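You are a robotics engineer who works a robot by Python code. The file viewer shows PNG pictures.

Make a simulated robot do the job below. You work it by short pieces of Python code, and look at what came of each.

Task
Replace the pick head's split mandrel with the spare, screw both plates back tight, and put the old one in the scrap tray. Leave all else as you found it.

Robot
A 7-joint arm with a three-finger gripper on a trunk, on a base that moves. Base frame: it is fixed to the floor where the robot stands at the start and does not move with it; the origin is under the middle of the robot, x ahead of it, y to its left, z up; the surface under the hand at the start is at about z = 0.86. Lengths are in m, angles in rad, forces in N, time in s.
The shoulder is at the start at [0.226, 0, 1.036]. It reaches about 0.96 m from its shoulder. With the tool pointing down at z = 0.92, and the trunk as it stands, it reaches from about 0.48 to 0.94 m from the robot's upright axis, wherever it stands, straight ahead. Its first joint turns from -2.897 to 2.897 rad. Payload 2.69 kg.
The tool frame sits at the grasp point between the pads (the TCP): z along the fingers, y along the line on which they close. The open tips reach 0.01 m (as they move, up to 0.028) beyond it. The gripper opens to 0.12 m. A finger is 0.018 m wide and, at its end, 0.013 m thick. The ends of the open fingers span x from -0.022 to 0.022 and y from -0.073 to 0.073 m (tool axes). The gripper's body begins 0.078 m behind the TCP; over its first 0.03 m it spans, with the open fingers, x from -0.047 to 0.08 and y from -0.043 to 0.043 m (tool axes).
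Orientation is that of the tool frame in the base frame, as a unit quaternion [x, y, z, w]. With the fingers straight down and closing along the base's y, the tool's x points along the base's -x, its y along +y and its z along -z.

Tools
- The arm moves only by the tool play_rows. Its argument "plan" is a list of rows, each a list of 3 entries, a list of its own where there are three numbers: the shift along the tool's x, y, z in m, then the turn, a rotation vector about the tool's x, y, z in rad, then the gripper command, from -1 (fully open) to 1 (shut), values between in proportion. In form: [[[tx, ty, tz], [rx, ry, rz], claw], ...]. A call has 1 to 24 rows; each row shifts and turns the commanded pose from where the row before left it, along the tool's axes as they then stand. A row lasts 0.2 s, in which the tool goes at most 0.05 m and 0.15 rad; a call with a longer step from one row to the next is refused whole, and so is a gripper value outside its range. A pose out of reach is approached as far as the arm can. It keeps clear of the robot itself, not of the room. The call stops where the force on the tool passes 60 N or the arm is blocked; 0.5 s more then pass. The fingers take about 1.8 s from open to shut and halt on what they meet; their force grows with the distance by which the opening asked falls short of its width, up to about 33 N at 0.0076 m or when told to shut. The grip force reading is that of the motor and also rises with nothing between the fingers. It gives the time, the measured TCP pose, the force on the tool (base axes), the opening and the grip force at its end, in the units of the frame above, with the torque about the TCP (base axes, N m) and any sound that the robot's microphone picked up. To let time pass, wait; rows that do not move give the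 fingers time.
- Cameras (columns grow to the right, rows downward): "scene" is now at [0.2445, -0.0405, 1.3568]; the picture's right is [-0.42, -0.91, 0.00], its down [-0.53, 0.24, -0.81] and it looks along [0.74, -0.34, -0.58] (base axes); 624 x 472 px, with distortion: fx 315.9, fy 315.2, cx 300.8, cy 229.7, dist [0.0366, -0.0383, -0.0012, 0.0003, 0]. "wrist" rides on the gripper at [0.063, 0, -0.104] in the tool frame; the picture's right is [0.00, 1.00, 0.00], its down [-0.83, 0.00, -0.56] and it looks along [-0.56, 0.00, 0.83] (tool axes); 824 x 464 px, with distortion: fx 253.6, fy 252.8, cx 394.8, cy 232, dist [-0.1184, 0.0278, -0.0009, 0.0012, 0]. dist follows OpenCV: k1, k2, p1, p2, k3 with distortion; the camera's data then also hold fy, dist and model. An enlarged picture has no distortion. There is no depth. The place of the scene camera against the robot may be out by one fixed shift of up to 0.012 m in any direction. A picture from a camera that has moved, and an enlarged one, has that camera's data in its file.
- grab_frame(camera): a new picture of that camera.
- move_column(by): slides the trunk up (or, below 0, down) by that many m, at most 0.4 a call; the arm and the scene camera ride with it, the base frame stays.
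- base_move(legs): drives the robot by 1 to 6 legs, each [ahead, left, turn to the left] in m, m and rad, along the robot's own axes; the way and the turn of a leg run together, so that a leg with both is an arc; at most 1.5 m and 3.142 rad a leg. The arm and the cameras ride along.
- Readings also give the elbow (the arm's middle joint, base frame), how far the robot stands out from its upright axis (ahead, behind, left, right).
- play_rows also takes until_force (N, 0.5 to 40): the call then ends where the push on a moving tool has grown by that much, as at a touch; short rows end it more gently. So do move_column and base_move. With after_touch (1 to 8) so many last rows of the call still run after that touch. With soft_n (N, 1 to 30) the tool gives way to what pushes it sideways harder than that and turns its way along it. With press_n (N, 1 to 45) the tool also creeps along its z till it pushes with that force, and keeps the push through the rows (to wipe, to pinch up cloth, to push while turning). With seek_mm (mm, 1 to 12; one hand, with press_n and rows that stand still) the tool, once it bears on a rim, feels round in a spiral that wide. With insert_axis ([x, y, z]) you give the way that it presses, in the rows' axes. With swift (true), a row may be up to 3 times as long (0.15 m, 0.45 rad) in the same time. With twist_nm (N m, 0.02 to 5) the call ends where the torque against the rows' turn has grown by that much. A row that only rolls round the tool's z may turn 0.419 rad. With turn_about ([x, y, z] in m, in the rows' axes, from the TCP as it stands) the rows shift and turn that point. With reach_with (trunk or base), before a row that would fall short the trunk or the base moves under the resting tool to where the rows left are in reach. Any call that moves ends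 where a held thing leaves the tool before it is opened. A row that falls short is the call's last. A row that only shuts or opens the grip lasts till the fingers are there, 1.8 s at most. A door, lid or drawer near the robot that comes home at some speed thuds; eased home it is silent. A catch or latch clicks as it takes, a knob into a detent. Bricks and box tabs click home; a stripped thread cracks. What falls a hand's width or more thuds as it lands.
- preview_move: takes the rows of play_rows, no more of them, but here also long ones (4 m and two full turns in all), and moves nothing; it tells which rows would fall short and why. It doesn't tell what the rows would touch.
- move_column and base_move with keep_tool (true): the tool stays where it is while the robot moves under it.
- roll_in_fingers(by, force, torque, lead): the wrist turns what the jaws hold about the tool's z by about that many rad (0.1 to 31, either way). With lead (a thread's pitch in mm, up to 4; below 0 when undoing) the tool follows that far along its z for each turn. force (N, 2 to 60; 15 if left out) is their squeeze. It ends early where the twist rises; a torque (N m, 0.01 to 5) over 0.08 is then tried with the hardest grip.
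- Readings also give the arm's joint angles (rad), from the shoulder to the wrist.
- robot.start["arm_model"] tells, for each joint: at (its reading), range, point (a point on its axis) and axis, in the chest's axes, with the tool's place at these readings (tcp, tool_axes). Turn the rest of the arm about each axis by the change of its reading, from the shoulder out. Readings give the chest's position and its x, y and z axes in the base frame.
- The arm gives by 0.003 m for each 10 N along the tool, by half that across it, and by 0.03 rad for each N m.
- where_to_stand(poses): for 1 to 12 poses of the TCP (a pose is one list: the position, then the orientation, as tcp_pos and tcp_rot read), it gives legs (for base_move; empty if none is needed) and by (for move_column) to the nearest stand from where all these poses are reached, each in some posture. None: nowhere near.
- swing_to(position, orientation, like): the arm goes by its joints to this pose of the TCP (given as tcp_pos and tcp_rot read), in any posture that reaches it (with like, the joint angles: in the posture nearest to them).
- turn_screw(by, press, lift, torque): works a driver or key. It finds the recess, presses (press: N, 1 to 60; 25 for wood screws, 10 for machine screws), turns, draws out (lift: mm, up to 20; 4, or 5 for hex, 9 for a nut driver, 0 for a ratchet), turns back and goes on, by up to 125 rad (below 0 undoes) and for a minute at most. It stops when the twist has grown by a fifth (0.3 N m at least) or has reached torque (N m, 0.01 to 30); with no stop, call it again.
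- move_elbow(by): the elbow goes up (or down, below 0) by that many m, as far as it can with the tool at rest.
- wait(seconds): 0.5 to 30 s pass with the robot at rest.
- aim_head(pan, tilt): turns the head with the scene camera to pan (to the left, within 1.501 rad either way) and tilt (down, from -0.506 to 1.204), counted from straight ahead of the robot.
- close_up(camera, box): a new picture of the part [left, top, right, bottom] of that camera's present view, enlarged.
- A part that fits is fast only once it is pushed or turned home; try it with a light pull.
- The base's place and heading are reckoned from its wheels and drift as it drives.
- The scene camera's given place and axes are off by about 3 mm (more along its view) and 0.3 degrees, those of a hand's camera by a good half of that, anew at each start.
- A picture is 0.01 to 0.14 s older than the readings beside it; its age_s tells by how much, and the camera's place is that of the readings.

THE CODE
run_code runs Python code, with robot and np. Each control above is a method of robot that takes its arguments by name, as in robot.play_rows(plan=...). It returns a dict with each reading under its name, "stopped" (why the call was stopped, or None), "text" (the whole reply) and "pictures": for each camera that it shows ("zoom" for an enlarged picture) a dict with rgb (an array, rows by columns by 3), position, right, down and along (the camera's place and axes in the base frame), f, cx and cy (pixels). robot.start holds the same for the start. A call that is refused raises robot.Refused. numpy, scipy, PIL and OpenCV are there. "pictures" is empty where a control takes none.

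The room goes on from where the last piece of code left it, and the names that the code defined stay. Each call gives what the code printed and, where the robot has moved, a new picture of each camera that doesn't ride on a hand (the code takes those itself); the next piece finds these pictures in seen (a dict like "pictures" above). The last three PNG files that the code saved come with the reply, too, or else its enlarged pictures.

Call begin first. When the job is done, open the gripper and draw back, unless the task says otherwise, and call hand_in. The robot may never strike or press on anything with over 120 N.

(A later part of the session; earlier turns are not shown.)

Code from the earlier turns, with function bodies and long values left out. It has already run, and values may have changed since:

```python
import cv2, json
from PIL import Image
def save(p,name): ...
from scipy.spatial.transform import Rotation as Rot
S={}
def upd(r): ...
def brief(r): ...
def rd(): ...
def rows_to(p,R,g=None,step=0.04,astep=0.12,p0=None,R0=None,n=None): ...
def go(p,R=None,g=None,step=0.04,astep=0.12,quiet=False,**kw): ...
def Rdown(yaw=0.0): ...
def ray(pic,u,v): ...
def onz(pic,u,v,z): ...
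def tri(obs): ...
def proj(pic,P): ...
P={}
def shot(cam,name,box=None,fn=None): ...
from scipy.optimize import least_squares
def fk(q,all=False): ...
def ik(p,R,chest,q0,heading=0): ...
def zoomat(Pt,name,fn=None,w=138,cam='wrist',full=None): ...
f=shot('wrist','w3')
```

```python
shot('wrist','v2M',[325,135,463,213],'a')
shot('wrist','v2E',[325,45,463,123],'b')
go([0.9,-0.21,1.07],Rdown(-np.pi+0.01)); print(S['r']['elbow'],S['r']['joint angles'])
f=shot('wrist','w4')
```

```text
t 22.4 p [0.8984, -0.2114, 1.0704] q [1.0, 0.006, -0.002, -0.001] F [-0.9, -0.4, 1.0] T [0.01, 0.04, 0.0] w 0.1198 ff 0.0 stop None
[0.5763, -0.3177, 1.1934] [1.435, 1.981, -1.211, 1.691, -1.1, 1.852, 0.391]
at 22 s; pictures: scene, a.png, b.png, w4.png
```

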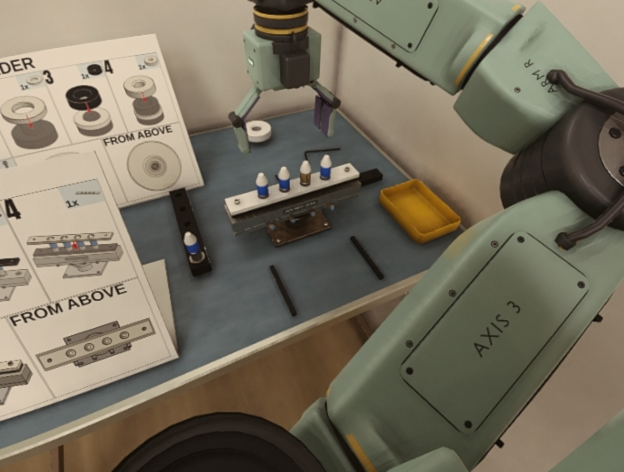

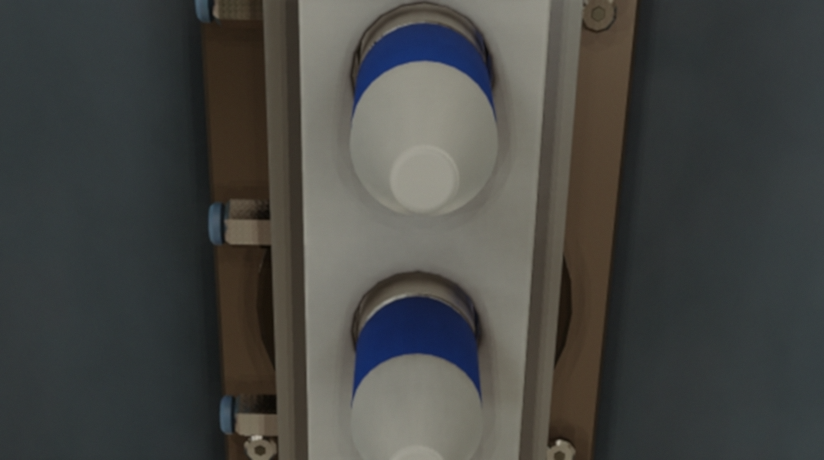

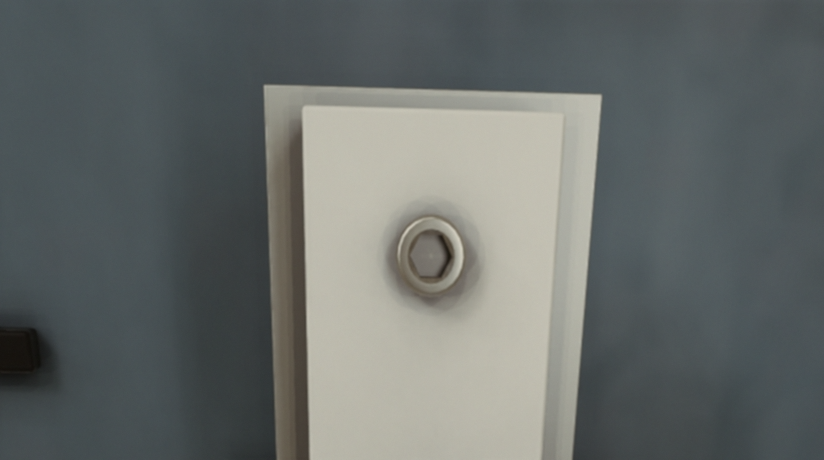

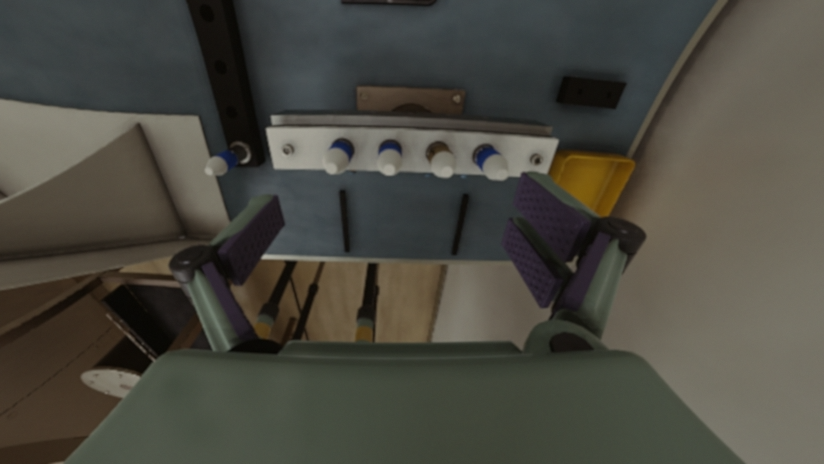

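```python
zoomat([0.9,-0.14,0.98],'v3L','a',full=f);zoomat([0.895,-0.29,0.98],'v3R','b',full=f);zoomat([0.88,-0.03,0.91],'v3S','c',full=f)
```

```text
at 22 s; pictures: a.png, b.png, c.png
```

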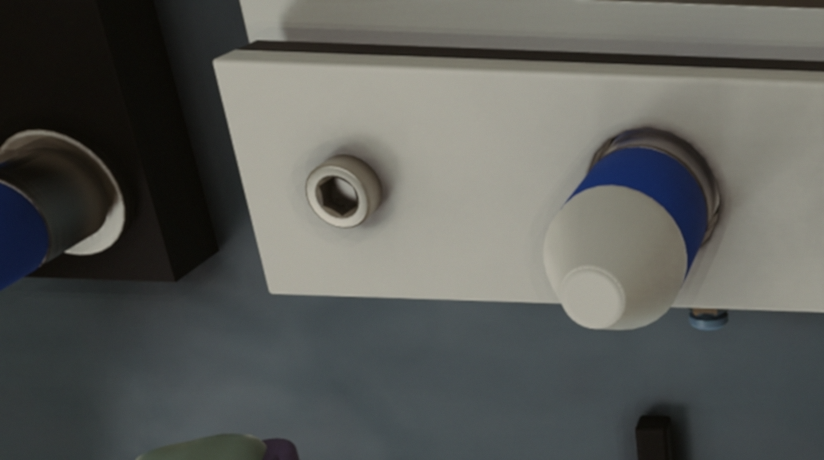

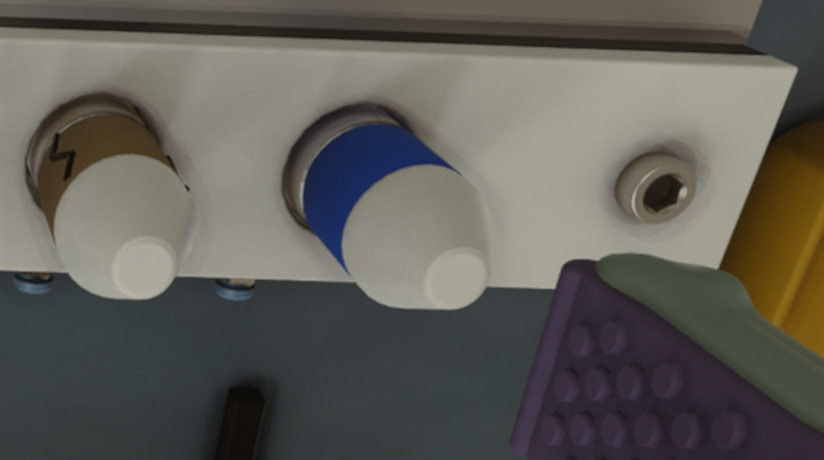

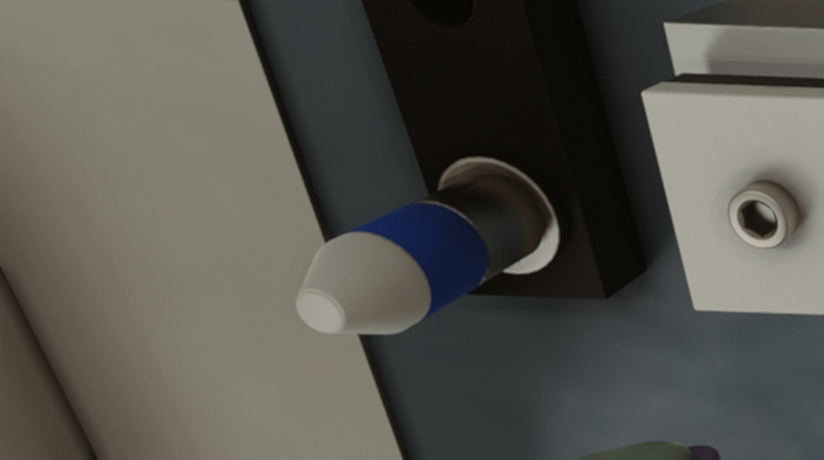

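```python
OBS={'FL':[('v1L',573,148),('v2E',303,106),('v3L',270,293)],
'BL':[('v1L',515,371),('v2E',564,114),('v3L',213,61)],
'FR':[('v1R',108,128),('v2R',354,357)],
'BR':[('v1R',190,349),('v2R',520,359),('v3R',797,68)],
'sL':[('v1L',447,274),('v2L',437,101),('v2E',431,254),('v3L',337,196)],
'sR':[('v1R',236,256),('v3R',665,193)],
'm1':[('v1L',188,363),('v2M',424,179),('v3L',592,298)],
'm3':[('v1R',731,356),('v2R',446,116),('v3R',143,268)],
'm4':[('v1R',428,350),('v2R',441,306),('v3R',456,279)],
'bFL':[('v1L',557,73),('v2E',264,85)],
'bBL':[('v2E',602,95),('v3S',664,23)],
'bFR':[('v1R',146,56),('v2R',329,299)],
'h1':[('v1R',181,369),('v2R',626,284)],'h2':[('v1R',31,366),('v2R',615,370)],
'spare':[('v1S',534,279),('v3S',320,311)],'rackFR':[('v1S',288,112),('v3S',606,297)]}
for k,o in OBS.items(): print(k,*[np.round(x,4) for x in tri([(P[n],u,v) for n,u,v in o])])
def corr(pic,c):
    M=np.array([pic['right'],pic['down'],pic['along']],float).T
    U,_,Vt=np.linalg.svd(M);M=U@Vt
    q=dict(pic);q['position']=np.array(pic['position'])+M@c[:3]
    M2=M@Rot.from_rotvec(c[3:6]).as_matrix()
    q['right'],q['down'],q['along']=M2.T
    return q
def bundle(OBS):
    ks=list(OBS);x0=np.r_[np.zeros(6),np.concatenate([tri([(P[n],u,v) for n,u,v in OBS[k]])[0] for k in ks])]
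    def f(x):
        res=list(x[:3]/0.002)+list(x[3:6]/0.003)
        for i,k in enumerate(ks):
            for n,u,v in OBS[k]: res+=list((proj(corr(P[n],x[:6]),x[6+3*i:9+3*i])-[u,v])/1.5)
        return np.array(res)
    s=least_squares(f,x0,x_scale=0.001)
    print('rms px',np.sqrt(np.mean(s.fun[6:]**2))*1.5,'cal',s.x[:6],'sd',np.sqrt(np.diag(np.linalg.inv(s.jac.T@s.jac)))[:9])
    return s.x[:6],{k:s.x[6+3*i:9+3*i] for i,k in enumerate(ks)}
CAL,X=bundle(OBS)
for k in X: print(k,X[k])
```

```text
FL [ 0.8855 -0.1033  0.9603] [0.0007 0.0012 0.0018]
BL [ 0.9208 -0.104   0.9607] [0.0008 0.0012 0.0019]
FR [ 0.8812 -0.3483  0.9641] [0.0001 0.0001]
BR [ 0.9165 -0.35    0.9632] [0.0003 0.0003 0.0003]
sL [ 0.9031 -0.1199  0.9652] [0.0007 0.0008 0.0008 0.002 ]
sR [ 0.8992 -0.3336  0.9684] [0.0005 0.0005]
m1 [ 0.9021 -0.1672  1.006 ] [0.0008 0.0009 0.0016]
m3 [ 0.9008 -0.2475  1.007 ] [0.0007 0.0004 0.001 ]
m4 [ 0.9    -0.2874  1.0073] [0.0006 0.0003 0.0007]
bFL [ 0.8791 -0.0993  0.9401] [0.0003 0.0003]
bBL [ 0.9277 -0.1009  0.939 ] [0.0014 0.0014]
bFR [ 0.8743 -0.3515  0.9444] [0.0001 0.0001]
h1 [ 0.9521 -0.4124  0.8803] [0.0002 0.0002]
h2 [ 0.9508 -0.4458  0.8824] [0. 0.]
spare [ 0.8796 -0.0318  0.9516] [0.0007 0.0007]
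rackFR [ 0.8602 -0.0475  0.8868] [0.0007 0.0007]
rms px 1.0198929390648646 cal [-0.0009 -0.0025 -0.0017  0.0094  0.0012  0.0016] sd [0.0003 0.0012 0.0017 0.0015 0.0014 0.0018 0.0003 0.0004 0.0023]
FL [ 0.8844 -0.0966  0.9446]
BL [ 0.9222 -0.0975  0.9452]
FR [ 0.8792 -0.3605  0.9465]
BR [ 0.9173 -0.3618  0.9453]
sL [ 0.9031 -0.1149  0.9508]
sR [ 0.8989 -0.344   0.951 ]
m1 [ 0.902  -0.1651  0.9948]
m3 [ 0.9004 -0.2506  0.995 ]
m4 [ 0.8996 -0.2934  0.9948]
bFL [ 0.8769 -0.093   0.9237]
bBL [ 0.93   -0.0943  0.9239]
bFR [ 0.8718 -0.3645  0.9245]
h1 [ 0.9558 -0.4311  0.8534]
h2 [ 0.9545 -0.4678  0.8549]
spare [ 0.8782 -0.0169  0.932 ]
rackFR [ 0.8566 -0.0321  0.8583]
at 22 s; pictures: none, as the robot has not moved
```

```python
def overlay(name,pts,fn,cal=True):
    im=P[name]['rgb'].astype(np.uint8).copy()
    for k,x in pts.items():
        u,v=proj(corr(P[name],CAL) if cal else P[name],x)
        if 0<=u<im.shape[1] and 0<=v<im.shape[0]:
            cv2.drawMarker(im,(int(round(u)),int(round(v))),(255,0,0),cv2.MARKER_CROSS,9,1);cv2.putText(im,k,(int(u)+5,int(v)-5),0,0.4,(255,255,0),1)
    Image.fromarray(im).save(fn+'.png')
go([0.92,-0.10,1.05],Rdown(-np.pi+0.01))
f=shot('wrist','w5')
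zoomat((X['sL']+X['m1'])/2,'v4L','a',full=f);zoomat((X['m3']+X['m4'])/2+[0,0,-0.01],'v4R','b',full=f);zoomat(X['spare']+[0,0,-0.02],'v4S','c',full=f)
```

```text
t 23.5 p [0.9183, -0.1, 1.0491] q [1.0, 0.005, 0.0, 0.003] F [0.3, 0.1, 0.2] T [0.0, -0.05, 0.01] w 0.1198 ff 0.0 stop None
at 24 s; pictures: scene, a.png, b.png, c.png
```

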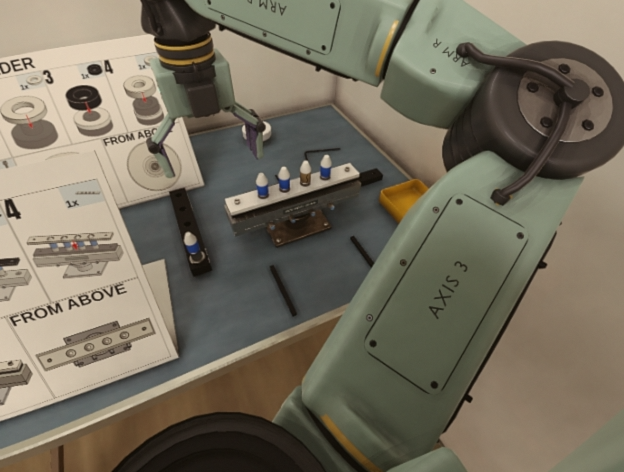

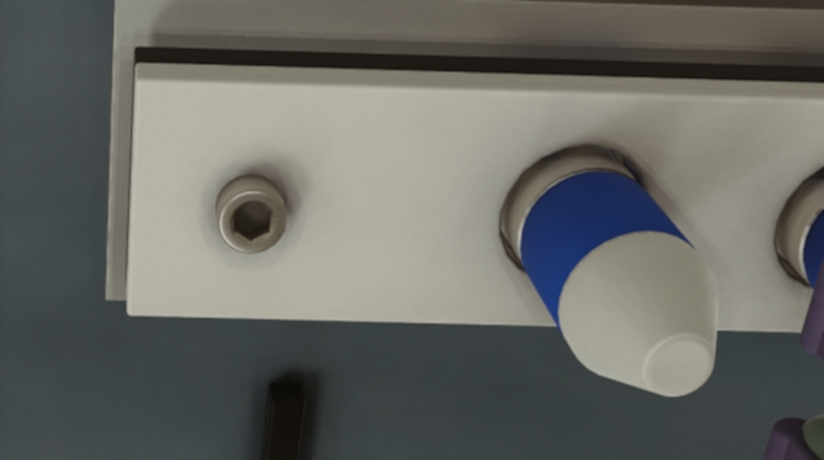

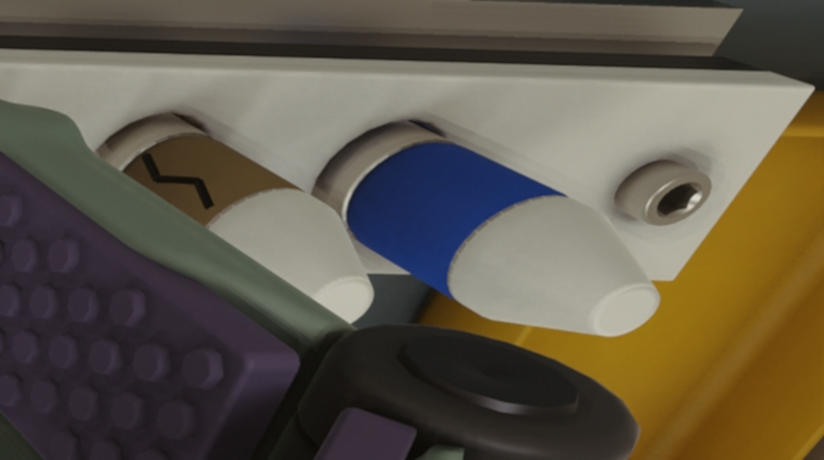

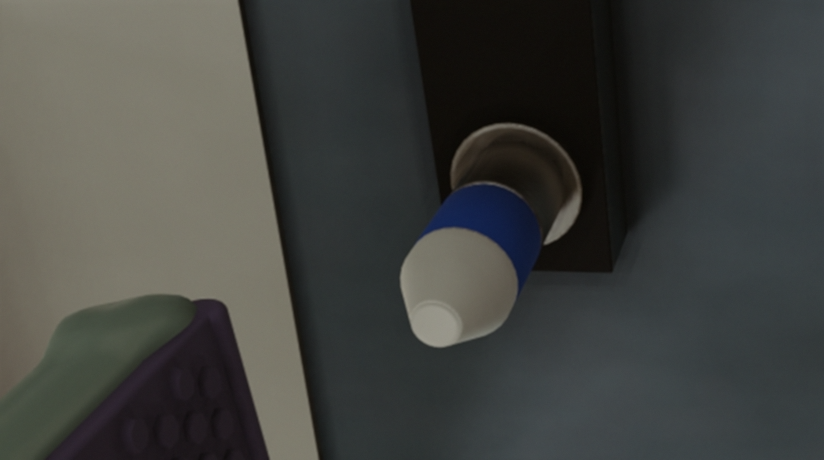

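```python
go([0.92,-0.33,1.05],Rdown(-np.pi+0.01)); print(S['r']['elbow'],S['r']['joint angles'])
f=shot('wrist','w6')
zoomat((X['sL']+X['m1'])/2,'v5L','a',full=f);zoomat((X['sR']+X['m4'])/2+[0,-0.005,0],'v5R','b',full=f);zoomat((X['h1']+X['h2'])/2,'v5H','c',full=f)
```

```text
t 25.2 p [0.9236, -0.3301, 1.0503] q [1.0, 0.005, 0.0, -0.002] F [0.3, 0.2, 0.4] T [-0.05, 0.05, -0.03] w 0.1198 ff 0.3 stop None
[0.5822, -0.3255, 1.1705] [1.419, 1.929, -1.319, 1.398, -1.241, 1.866, 0.068]
at 25 s; pictures: scene, a.png, b.png, c.png
```

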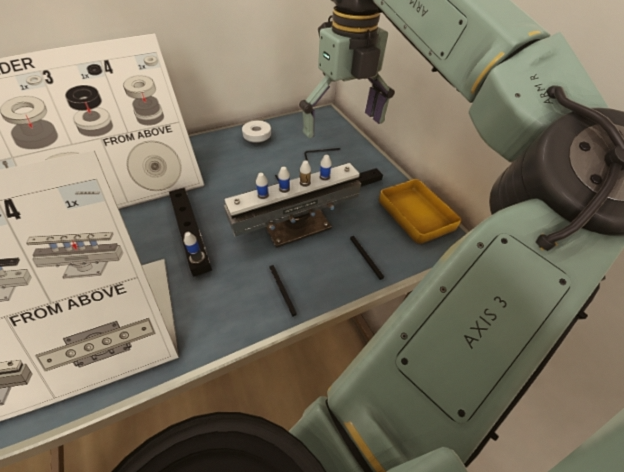

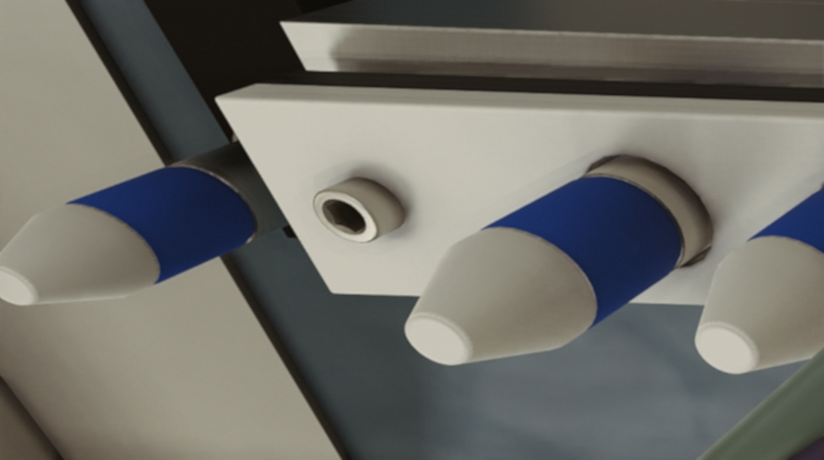

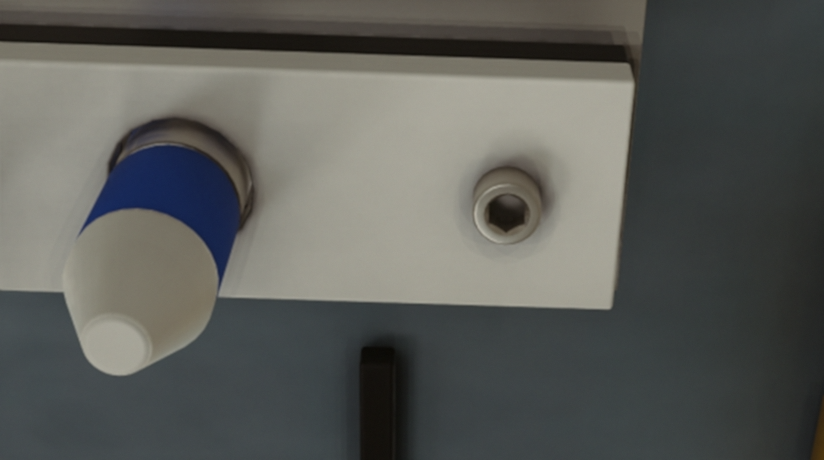

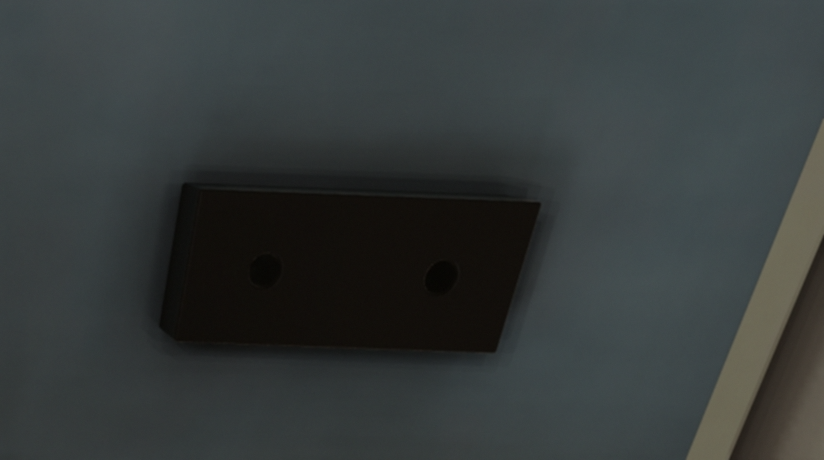

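```python
add={'FL':[('v4L',127,316),('v5L',332,293)],'BL':[('v4L',133,80),('v5L',215,98)],'sL':[('v4L',251,220),('v5L',344,215)],'m1':[('v4L',678,365),('v5L',438,339)],
'BR':[('v4R',815,86),('v5R',635,81)],'FR':[('v4R',676,280),('v5R',611,309)],'sR':[('v4R',678,199),('v5R',507,213)],'m4':[('v4R',625,309),('v5R',116,345)],
'spare':[('v4S',436,324)],'rackFR':[('v4S',612,271)],'bBL':[('v5L',279,22)],'bFL':[('v4L',105,299)],'h1':[('v5H',266,270)],'h2':[('v5H',442,276)]}
for k in add: OBS[k]+=add[k]
for k,o in OBS.items(): print(k,*[np.round(x,4) for x in tri([(P[n],u,v) for n,u,v in o])])
CAL,X=bundle(OBS)
for k in X: print(k,X[k],[np.round(proj(corr(P[n],CAL),X[k])-[u,v]).tolist() for n,u,v in OBS[k]])
```

```text
FL [ 0.8852 -0.1033  0.9601] [0.001  0.0013 0.0017 0.001  0.0005]
BL [ 0.9206 -0.1037  0.9598] [0.0012 0.0011 0.0018 0.001  0.0006]
FR [ 0.8811 -0.352   0.9604] [0.0013 0.0005 0.0008 0.0009]
BR [ 0.9165 -0.3526  0.9602] [0.0012 0.0007 0.0009 0.001  0.0011]
sL [ 0.9029 -0.12    0.9655] [0.0008 0.001  0.001  0.0019 0.0009 0.0004]
sR [ 0.8989 -0.3355  0.9657] [0.0013 0.0006 0.0008 0.0009]
m1 [ 0.9019 -0.1672  1.0058] [0.001  0.001  0.0015 0.0007 0.0004]
m3 [ 0.9008 -0.2475  1.007 ] [0.0007 0.0004 0.001 ]
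m4 [ 0.8998 -0.2885  1.0059] [0.0011 0.0005 0.0007 0.0006 0.0008]
bFL [ 0.8788 -0.0997  0.9422] [0.0006 0.0006 0.0005]
bBL [ 0.9278 -0.1009  0.9394] [0.0013 0.0015 0.0002]
bFR [ 0.8743 -0.3515  0.9444] [0.0001 0.0001]
h1 [ 0.953  -0.4157  0.8769] [0.001  0.0004 0.0007]
h2 [ 0.9523 -0.4513  0.8773] [0.0012 0.0007 0.0007]
spare [ 0.8793 -0.0294  0.9493] [0.0008 0.0013 0.0011]
rackFR [ 0.8597 -0.0455  0.8842] [0.0008 0.0012 0.001 ]
rms px 2.717189434403185 cal [-0.0017  0.0028 -0.0043  0.0048  0.0051 -0.0033] sd [0.0001 0.0011 0.0016 0.0009 0.0005 0.0004 0.0001 0.0001 0.002 ]
FL [ 0.8845 -0.1021  0.9628] [[5.0, -4.0], [-0.0, 8.0], [-7.0, -2.0], [-1.0, -3.0], [1.0, -1.0]]
BL [ 0.9202 -0.1024  0.9627] [[3.0, -4.0], [-2.0, 5.0], [-8.0, -4.0], [2.0, -1.0], [2.0, -0.0]]
FR [ 0.8818 -0.3523  0.9644] [[-1.0, 0.0], [3.0, 2.0], [-3.0, 1.0], [0.0, -0.0]]
BR [ 0.9173 -0.3528  0.9639] [[1.0, -1.0], [1.0, 1.0], [4.0, -2.0], [-2.0, 2.0], [-1.0, 0.0]]
sL [ 0.9023 -0.1189  0.9684] [[7.0, -4.0], [-0.0, 5.0], [-0.0, 6.0], [-7.0, -4.0], [-3.0, -1.0], [3.0, -0.0]]
sR [ 0.8998 -0.3357  0.97  ] [[0.0, 0.0], [1.0, -1.0], [-1.0, 1.0], [-0.0, 0.0]]
m1 [ 0.9017 -0.1667  1.0096] [[3.0, -2.0], [-0.0, 6.0], [-5.0, -3.0], [0.0, -0.0], [2.0, -0.0]]
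m3 [ 0.9006 -0.2479  1.01  ] [[1.0, -1.0], [1.0, 1.0], [0.0, -0.0]]
m4 [ 0.9002 -0.2884  1.0102] [[1.0, 1.0], [2.0, 2.0], [2.0, -1.0], [-2.0, 2.0], [1.0, 0.0]]
bFL [ 0.8777 -0.0986  0.9428] [[5.0, -2.0], [2.0, 5.0], [-2.0, -2.0]]
bBL [ 0.9274 -0.0992  0.9427] [[-4.0, 4.0], [-7.0, -3.0], [2.0, -0.0]]
bFR [ 0.8745 -0.3552  0.9443] [[1.0, -1.0], [2.0, 1.0]]
h1 [ 0.954  -0.4167  0.8785] [[1.0, -1.0], [1.0, 2.0], [0.0, 0.0]]
h2 [ 0.9536 -0.453   0.8783] [[-1.0, -1.0], [2.0, 0.0], [-1.0, -0.0]]
spare [ 0.8783 -0.0273  0.9508] [[1.0, -3.0], [-4.0, -2.0], [4.0, -1.0]]
rackFR [ 0.8584 -0.0435  0.8842] [[-0.0, -1.0], [-2.0, -1.0], [1.0, -0.0]]
at 25 s; pictures: none, as the robot has not moved
```

```python
X={k:tri([(P[n],u,v) for n,u,v in o])[0] for k,o in OBS.items()}
CAL=np.zeros(6)
k=P['k1a']
print('key1',onz(k,640,202,0.863),onz(k,190,197,0.863),onz(k,201,361,0.863))
k=P['k2a']
print('key2',onz(k,192,205,0.863),onz(k,625,180,0.863))
go([1.02,-0.30,1.03],Rdown(-np.pi+0.01)); print(S['r']['elbow'],S['r']['joint angles'])
f=shot('wrist','w7')
zoomat([1.02,-0.21,0.863],'k1b','a',full=f);zoomat([1.08,-0.37,0.863],'k2b','b',full=f)
```

```text
key1 [ 1.0235 -0.1554  0.863 ] [ 1.0224 -0.2448  0.863 ] [ 1.0558 -0.2474  0.863 ]
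key2 [ 1.0833 -0.4383  0.863 ] [ 1.0776 -0.34    0.863 ]
t 26.3 p [1.0178, -0.2992, 1.03] q [1.0, 0.006, -0.002, 0.001] F [0.4, -0.5, 0.5] T [0.01, -0.01, 0.02] w 0.1198 ff 0.2 stop None
[0.6727, -0.2877, 1.1624] [1.127, 1.915, -1.431, 1.131, -1.309, 1.841, 0.058]
at 26 s; pictures: scene, w7.png, a.png, b.png
```

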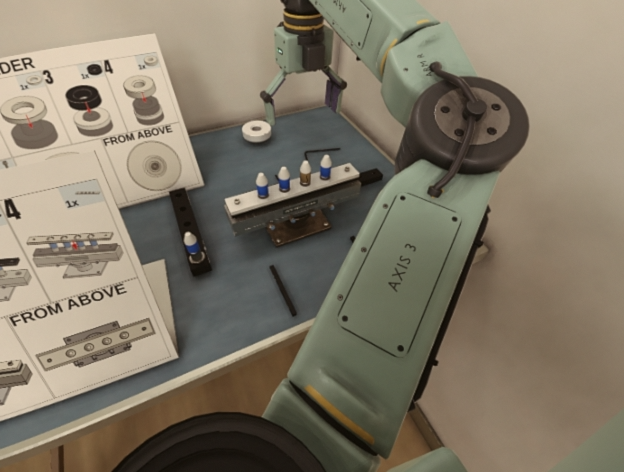

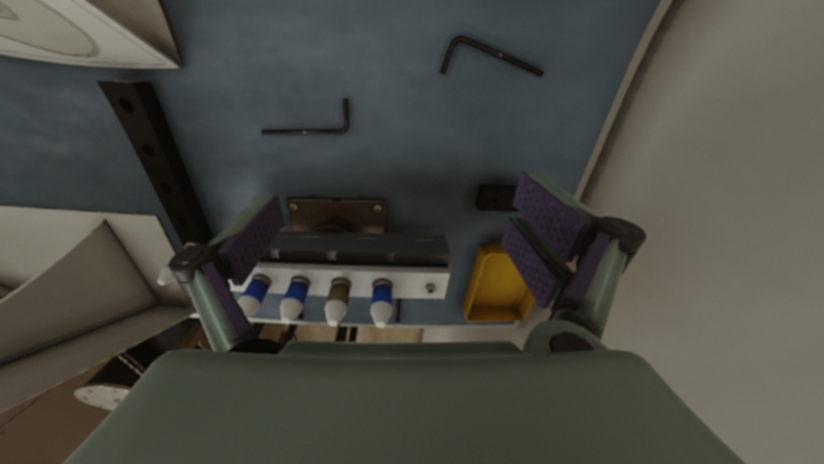

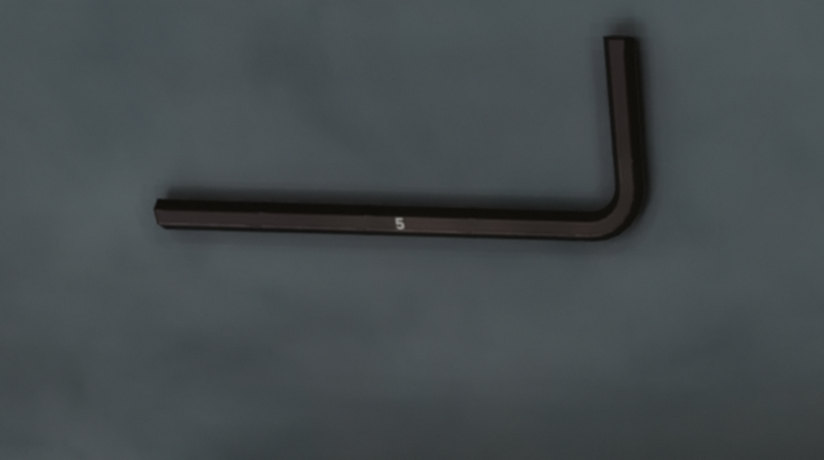

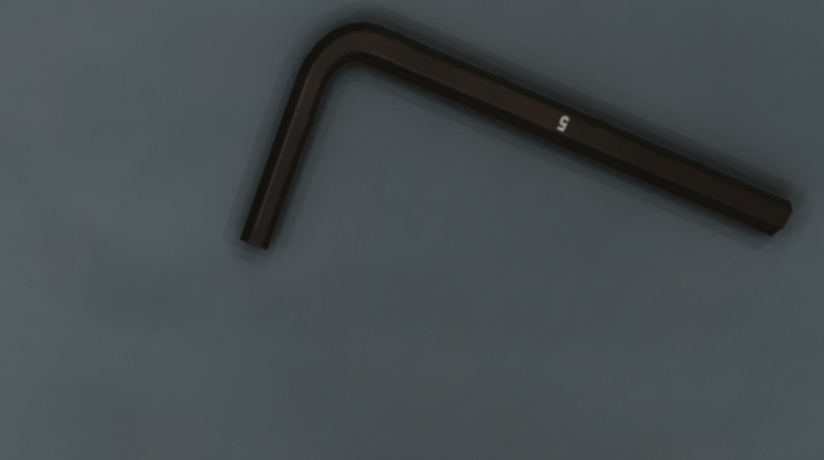

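```python
def gw(w): return float(np.clip(1-w/0.06,-1,1))
def grip(w=None,g=None,n=1,quiet=False):
    S['g']=gw(w) if g is None else g
    r=upd(robot.play_rows(plan=[[[0,0,0],[0,0,0],S['g']]]*n))
    if not quiet: brief(r)
    return r
for n,(a,b,c) in {'k1end':((640,202),(157,213),0),'k1tip':((201,360),(620,38),0),'k1lab':((402,204),(400,224),0)}.items():
    print(n,tri([(P['k1a'],*a),(P['k1b'],*b)]))
grip(0.012,n=2)
shot('wrist','g1');shot('scene','a',[240,10,380,140])
```

```text
k1end (array([ 1.0245, -0.1556,  0.8584]), [0.0002849463840288044, 0.0002849463840290539])
k1tip (array([ 1.0567, -0.2496,  0.8575]), [0.0010141857116494034, 0.0010141857116495625])
k1lab (array([ 1.0239, -0.2037,  0.8606]), [0.0007903936511629941, 0.0007903936511629264])
t 28.0 p [1.0181, -0.2996, 1.0298] q [1.0, 0.004, 0.001, 0.001] F [-0.1, 0.1, 0.9] T [0.02, 0.0, -0.01] w 0.0125 ff 0.1 stop None
at 28 s; pictures: scene, g1.png, a.png
```

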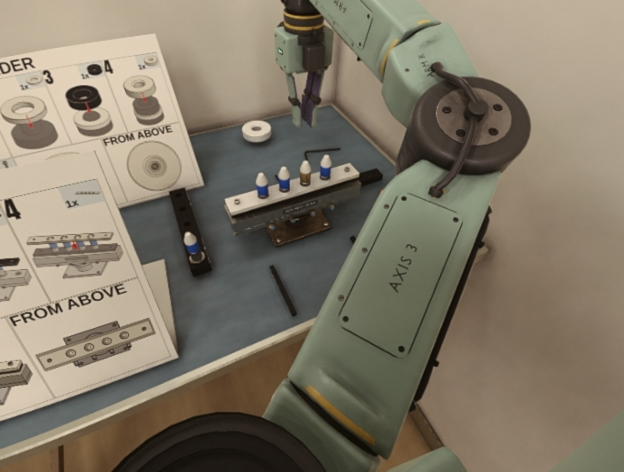

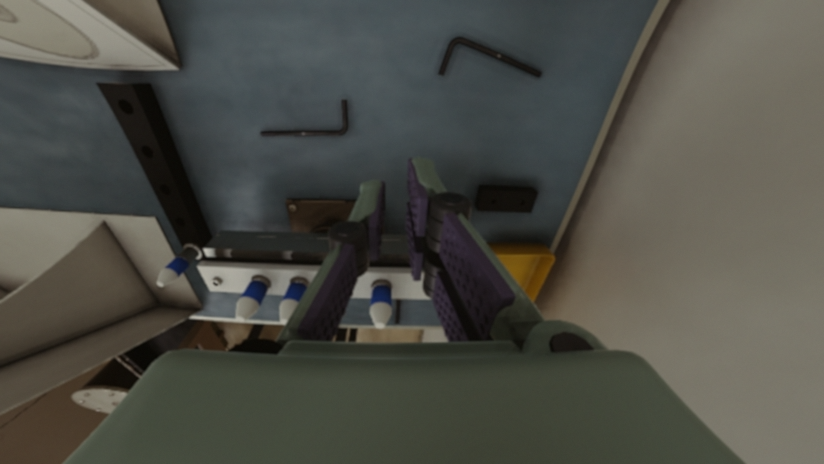

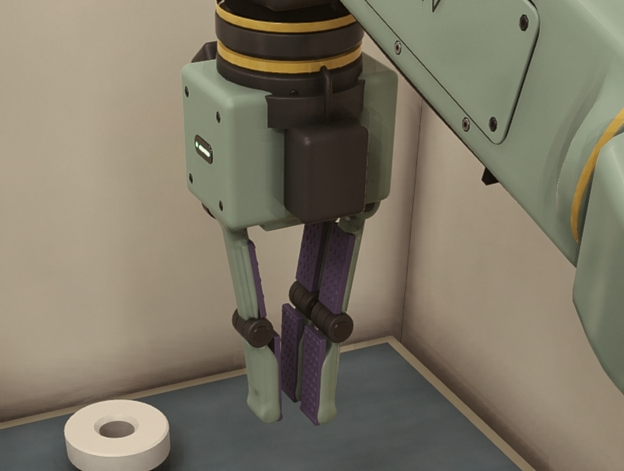

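```python
go([1.015,-0.30,0.90],Rdown(-np.pi))
r=go([1.015,-0.30,0.865],Rdown(-np.pi),step=0.0015,until_force=2.0)
print(r['text'])
shot('wrist','g2z',[325,140,463,218],'a')
r=rd();brief(r)
go(S['p']+[0,0,0.01])
```

```text
t 29.4 p [1.0147, -0.3005, 0.8978] q [1.0, 0.001, 0.0, 0.002] F [0.2, -0.1, -0.3] T [-0.01, 0.01, -0.05] w 0.0125 ff 0.0 stop None
t 31.9 p [1.0157, -0.3003, 0.8885] q [1.0, 0.001, 0.0, 0.002] F [0.1, -0.7, -0.2] T [-0.02, -0.01, -0.01] w 0.0125 ff 0.0 stop stopped in row 10: the force on the tool changed by as much as was asked; the commanded pose now lies on the row's line, as far along as the tool got
time_s: 31.9
tcp_pos: [1.0157, -0.3003, 0.8885]
tcp_rot: [1.0, 0.001, 0.0, 0.002]
contact_force: [0.1, -0.7, -0.2]
wrist_torque: [-0.02, -0.01, -0.01]
width: 0.0125
finger_force: 0.0
joint angles: [1.206, 1.733, -1.546, 1.342, -1.421, 1.632, 0.147]
elbow: [0.6573, -0.32, 1.0944]
joints allow a turn about the tool's z of: [2.967, -3.142]
trunk travel left (down, up): [-0.613, 0.0]
robot x, y, heading: [0.2692, -0.0024, 0.005]
stands out: [0.833, 0.306, 0.306, 0.387]
chest position: [0.3948, 0.0009, 1.0365]
chest axes: [[1.0, 0.0049, 0.0], [-0.0049, 1.0, 0.0], [0.0, 0.0, 1.0]]
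head pan, tilt: [-0.452, 0.848]
stopped in row 10: the force on the tool changed by as much as was asked; the commanded pose now lies on the row's line, as far along as the tool got
t 32.4 p [1.0157, -0.3003, 0.8885] q [1.0, 0.001, 0.0, 0.002] F [-0.1, 0.3, 0.4] T [-0.01, -0.01, -0.01] w 0.0125 ff 0.0 stop None
t 33.1 p [1.015, -0.3001, 0.8981] q [1.0, 0.001, 0.0, 0.002] F [-0.2, 0.5, 0.2] T [0.03, 0.01, 0.0] w 0.0125 ff 0.1 stop None
at 33 s; pictures: scene, a.png
```

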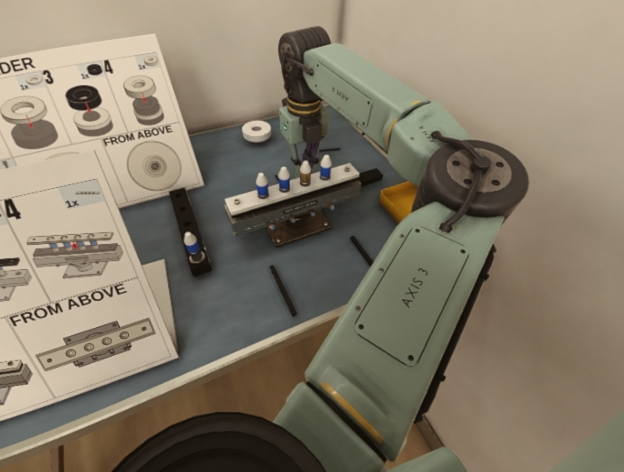

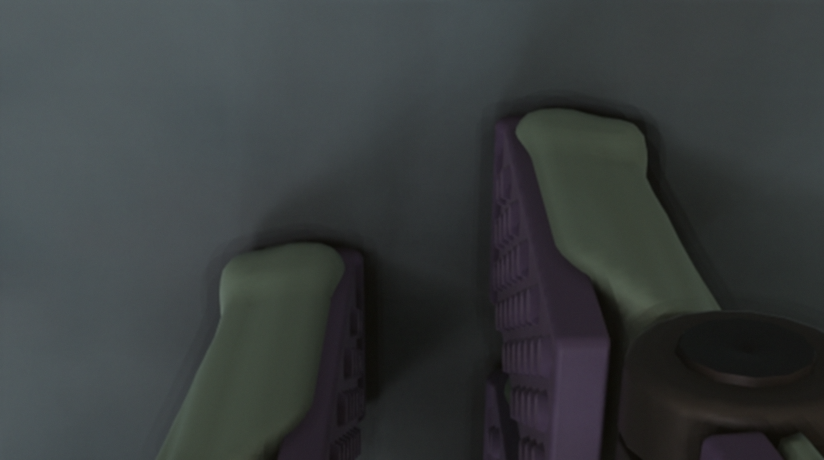

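```python
r=go([1.015,-0.30,0.88],Rdown(-np.pi),step=0.001,until_force=5.0)
r=upd(robot.wait(seconds=1));brief(r)
for i in range(3):
    r=upd(robot.play_rows(plan=[[[0,0,0.0005],[0,0,0],S['g']],[[0,0,0],[0,0,0],S['g']],[[0,0,0],[0,0,0],S['g']],[[0,0,0],[0,0,0],S['g']]]));brief(r)
    if r['contact_force'][2]>8: break
go(S['p']+[0,0,0.012])
```

```text
t 36.6 p [1.0156, -0.301, 0.8876] q [1.0, 0.001, 0.0, 0.002] F [0.5, 0.0, 1.2] T [0.0, 0.0, -0.01] w 0.0125 ff 0.1 stop stopped in row 15: the force on the tool changed by as much as was asked; the commanded pose now lies on the row's line, as far along as the tool got
t 37.6 p [1.0156, -0.301, 0.8877] q [1.0, 0.001, 0.0, 0.002] F [-0.1, 0.3, 0.5] T [0.0, -0.01, -0.03] w 0.0125 ff 0.1 stop None
t 38.4 p [1.0156, -0.3009, 0.8876] q [1.0, 0.001, 0.0, 0.002] F [0.1, 0.1, 2.6] T [0.04, 0.0, 0.02] w 0.0125 ff 0.0 stop None
t 39.3 p [1.0156, -0.3009, 0.8876] q [1.0, 0.001, 0.0, 0.002] F [0.6, 0.1, 2.1] T [0.06, -0.02, -0.02] w 0.0125 ff 0.1 stop None
t 40.2 p [1.0156, -0.3009, 0.8876] q [1.0, 0.001, 0.0, 0.002] F [0.5, -0.3, 3.5] T [0.05, 0.01, 0.0] w 0.0121 ff 0.0 stop None
t 40.9 p [1.0166, -0.2999, 0.8976] q [1.0, -0.004, 0.001, -0.001] F [-0.1, -0.6, -0.8] T [0.01, -0.06, -0.01] w 0.0123 ff 0.1 stop None
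at 41 s; pictures: scene
```

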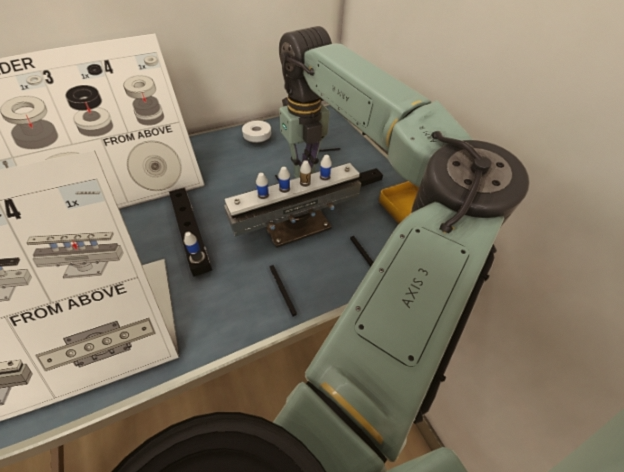

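```python
C={'p':S['p'].copy(),'R':S['R']}
def sync(): C['p']=S['p'].copy();C['R']=S['R']
def go(p=None,R=None,g=None,step=0.04,astep=0.12,quiet=False,n=None,hold=0,**kw):
    R=C['R'] if R is None else R
    p=C['p'] if p is None else np.array(p,float)
    if g is not None: S['g']=g
    rows=rows_to(p,R,None,step,astep,C['p'],C['R'],n)+[[[0,0,0],[0,0,0],S['g']]]*hold
    for i in range(0,len(rows),24):
        r=upd(robot.play_rows(plan=rows[i:i+24],**kw))
        if r.get('stopped') or 'out of reach' in r['text']:
            sync()
            if 'out of reach' in r['text']: print([l for l in r['text'].split('\n') if 'out of reach' in l])
            break
    else:
        C['p']=p.copy();C['R']=R
    if not quiet: brief(r)
    return r
def fix(k=1,rot=True):
    # in free air: take out the difference between aim and measured pose
    for i in range(k):
        p,R=C['p'].copy(),C['R']
        e=p-S['p'];er=(S['R'].inv()*R).as_rotvec()
        if np.linalg.norm(e)<0.0003 and np.linalg.norm(er)<0.004: break
        assert np.linalg.norm(e)<0.01 and np.linalg.norm(er)<0.05
        if not rot or np.linalg.norm(er)<0.004: er=er*0
        upd(robot.play_rows(plan=[[[float(x) for x in R.inv().apply(e)],[float(x) for x in er],S['g']],[[0,0,0],[0,0,0],S['g']]]))
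    print('err mm',(S['p']-C['p'])*1000,'rot',(C['R'].inv()*S['R']).as_rotvec())
def ony(pic,u,v,y):
    o,d=ray(pic,u,v); return o+d*(y-o[1])/d[1]
def onx(pic,u,v,x):
    o,d=ray(pic,u,v); return o+d*(x-o[0])/d[0]
go([1.015,-0.30,1.07],Rdown(-np.pi)); fix()
sc=shot('scene','s2');sc=P['s2']
b=onz(sc,178,357,0.865);print('board1 bottom',b,'top',ony(sc,97,152,b[1]),onz(P['w0'],529,130,0.865),onz(P['w4'],199,115,0.862))
b=onz(sc,203,186,0.865);print('board2 bottom',b,'top',ony(sc,157,34,b[1]),onz(P['w7'],179,68,0.862))
print('bars',[onz(P['w4'],u,v,0.868) for u,v in ((342,192),(346,251),(466,196),(454,254))])
print('bars',[onz(P['w3'],u,v,0.868) for u,v in ((324,104),(237,106),(336,227))])
print('tray',[onz(P['w0'],u,v,0.885) for u,v in ((153,150),(218,143),(187,228))],[onz(P['w3'],u,v,0.885) for u,v in ((301,289),(311,326),(384,327))])
print('table edge',onz(P['w7'],665,5,0.86),onz(P['w7'],577,198,0.86),onz(P['w3'],291,320,0.86))
```

```text
t 42.8 p [1.0127, -0.3027, 1.0709] q [1.0, 0.003, 0.0, -0.001] F [-0.2, -0.7, 0.3] T [-0.01, -0.03, -0.03] w 0.0123 ff 0.0 stop None
err mm [0.6 0.8 0. ] rot [-0.006 -0.002  0.002]
board1 bottom [0.7303 0.0527 0.865 ] top [0.9402 0.0527 1.0876] [0.7273 0.0407 0.865 ] [0.9189 0.026  0.862 ]
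board2 bottom [ 1.0906 -0.0741  0.865 ] top [ 1.0786 -0.0741  1.1719] [ 1.0898 -0.0869  0.862 ]
bars [array([ 0.8186, -0.1438,  0.868 ]), array([ 0.7191, -0.1404,  0.868 ]), array([ 0.8159, -0.3091,  0.868 ]), array([ 0.7161, -0.3077,  0.868 ])]
bars [array([ 0.8217, -0.1413,  0.868 ]), array([ 0.7179, -0.1391,  0.868 ]), array([ 0.8166, -0.3064,  0.868 ])]
tray [array([ 0.746 , -0.5169,  0.885 ]), array([ 0.7402, -0.4066,  0.885 ]), array([ 0.8857, -0.5239,  0.885 ])] [array([ 0.7453, -0.4194,  0.885 ]), array([ 0.7419, -0.5218,  0.885 ]), array([ 0.8823, -0.5202,  0.885 ])]
table edge [ 1.1414 -0.5351  0.86  ] [ 0.9524 -0.5314  0.86  ] [ 0.6896 -0.5391  0.86  ]
at 44 s; pictures: scene, s2.png
```

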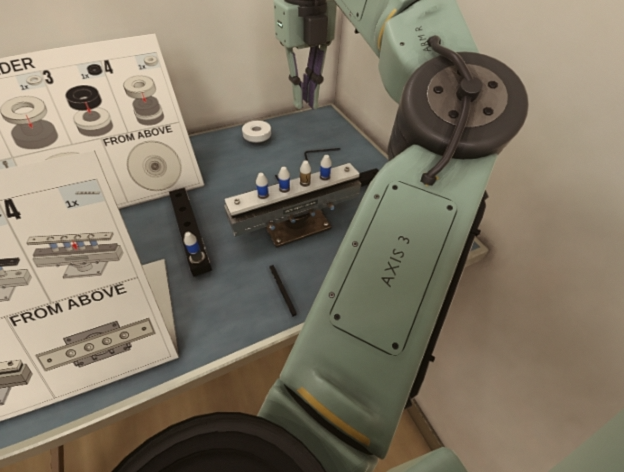

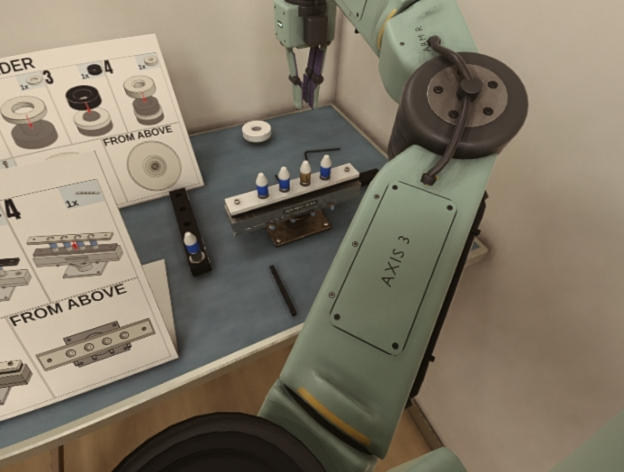

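```python
YH=np.arctan2(-(X['sL'][0]-X['sR'][0]),X['sL'][1]-X['sR'][1]);print('head yaw',YH)
grip(0.022)
go([X['sL'][0],X['sL'][1],1.07],Rdown(-np.pi+YH))
go([X['sL'][0],X['sL'][1],1.0]);fix()
f=shot('wrist','t1');shot('wrist','t1z',[325,150,463,228],'a');shot('scene','b',[190,140,290,230])
print(onz(P['t1z'],412,230,0.966))
```

```text
head yaw -0.018383273758564144
t 44.3 p [1.0157, -0.2992, 1.07] q [1.0, -0.001, -0.001, 0.003] F [0.0, 0.2, -0.2] T [0.0, 0.01, 0.01] w 0.0224 ff 0.0 stop None
t 46.0 p [0.9057, -0.118, 1.0704] q [1.0, -0.01, -0.001, 0.004] F [0.0, 0.6, 0.0] T [-0.01, 0.0, -0.03] w 0.0224 ff 0.1 stop None
t 47.0 p [0.9046, -0.1163, 0.9995] q [1.0, -0.01, -0.002, 0.002] F [0.2, 0.2, 0.2] T [0.01, 0.0, -0.01] w 0.0224 ff 0.1 stop None
err mm [ 0.6095 -1.2116 -0.1   ] rot [ 0.006  -0.0001  0.0036]
[ 0.9047 -0.121   0.966 ]
at 48 s; pictures: scene, t1.png, a.png, b.png
```

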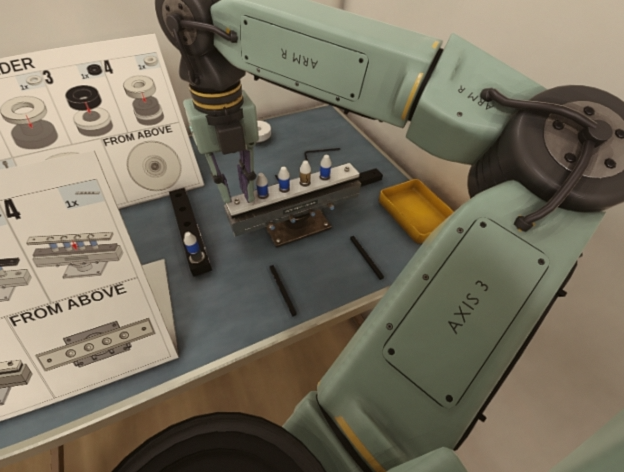

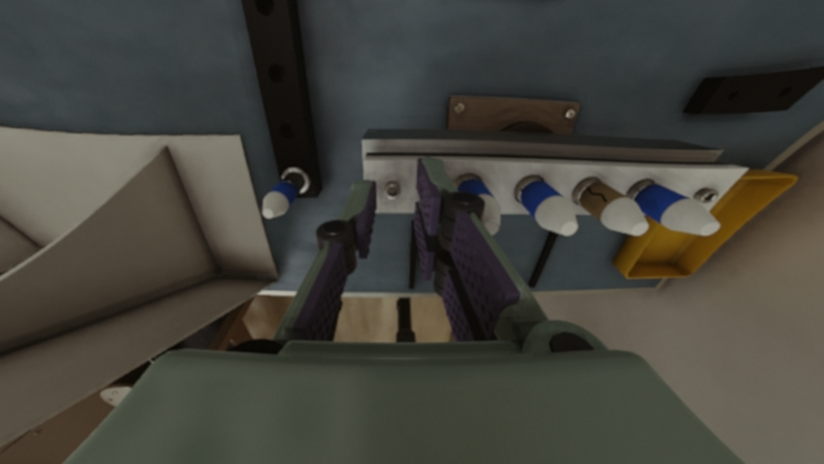

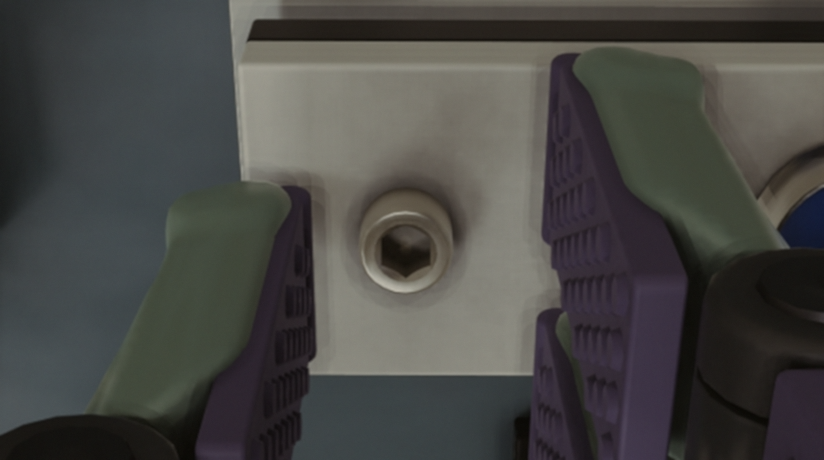

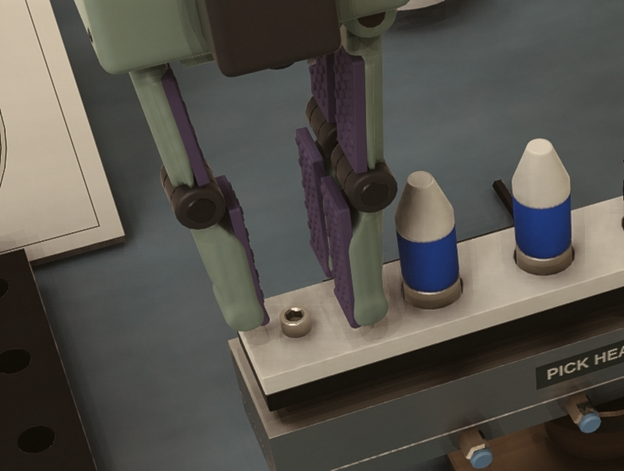

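```python
def toolpic(pic):
    # same picture, with the camera in the tool frame (nominal mounting)
    q=dict(pic);q['position']=np.array([0.063,0,-0.104]);q['right']=np.array([0,1.,0])
    a=np.arctan2(0.556,0.831);q['along']=np.array([-np.sin(a),0,np.cos(a)]);q['down']=np.array([-np.cos(a),0,-np.sin(a)]);return q
pic=P['t1z']
print('cam in tool',S['R'].inv().apply(pic['position']-S['p']),S['R'].inv().apply(pic['along']),S['R'].inv().apply(pic['right']))
tp=toolpic(pic);w=0.0224
for pt in ([0.009,-w/2,0.028],[0.022,w/2,0.028],[-0.004,w/2,0.028],[-0.009,-w/2,0.028],[0,0,0.028]): print(pt,proj(tp,pt))
tp=toolpic(P['g2z']);w=0.0125
for pt in ([0.009,-w/2,0.028],[0.022,w/2,0.028],[-0.004,w/2,0.028]): print(pt,proj(tp,pt))
print(onz(pic,405,255,0.9657),S['p'])
```

```text
cam in tool [ 0.0631 -0.0001 -0.1057] [-0.5559  0.0053  0.8312] [ 0.0076  1.     -0.0013]
[0.009, -0.0112, 0.028] [300.5845 185.2588]
[0.022, 0.0112, 0.028] [540.7939  50.0737]
[-0.004, 0.0112, 0.028] [528.6646 307.1448]
[-0.009, -0.0112, 0.028] [308.3995 350.8904]
[0, 0, 0.028] [417.5    270.9382]
[0.009, -0.00625, 0.028] [352.2445 244.5837]
[0.022, 0.00625, 0.028] [485.2883 110.4087]
[-0.004, 0.00625, 0.028] [478.5703 365.5588]
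[ 0.9017 -0.1202  0.9657] [ 0.9035 -0.1212  0.9999]
at 48 s; pictures: none, as the robot has not moved
```

```python
def toolpic(pic):
    q=dict(pic);q['position']=np.array([0.0633,-0.001,-0.104]);q['right']=np.array([0,1.,0])
    a=np.arctan2(0.556,0.831);q['along']=np.array([-np.sin(a),0,np.cos(a)]);q['down']=np.array([-np.cos(a),0,-np.sin(a)]);return q
def wp(pic,p=None,R=None):
    # wrist picture with camera pose rebuilt from a tool pose
    p=S['p'] if p is None else p;R=S['R'] if R is None else R
    q=toolpic(pic)
    q['position']=p+R.apply(q['position'])
    for k in('right','down','along'): q[k]=R.apply(q[k])
    return q
def rel(d=(0,0,0),**kw): return go(C['p']+np.array(d,float),**kw)
s=onz(wp(P['t1z']),405,255,0.9657);print(s,s-S['p'])
rel([s[0]-S['p'][0],s[1]-S['p'][1],0])
r=rel([0,0,-0.016],step=0.001,until_force=4)
shot('wrist','t2z',[325,150,463,228],'a')
print(onz(toolpic(P['t2z']),428,275,0.028))
```

```text
[ 0.9027 -0.1187  0.9657] [-0.0008  0.0025 -0.0342]
t 48.1 p [0.9021, -0.1187, 1.0005] q [1.0, -0.011, 0.0, -0.002] F [0.0, 0.1, 0.0] T [0.02, 0.0, -0.01] w 0.0224 ff 0.0 stop None
t 51.6 p [0.9032, -0.1202, 0.9882] q [1.0, -0.011, 0.0, -0.002] F [-1.2, -0.4, 0.7] T [-0.01, 0.0, 0.01] w 0.0224 ff 0.0 stop stopped in row 15: the force on the tool changed by as much as was asked; the commanded pose now lies on the row's line, as far along as the tool got
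[-0.0001  0.      0.028 ]
at 52 s; pictures: scene, a.png
```

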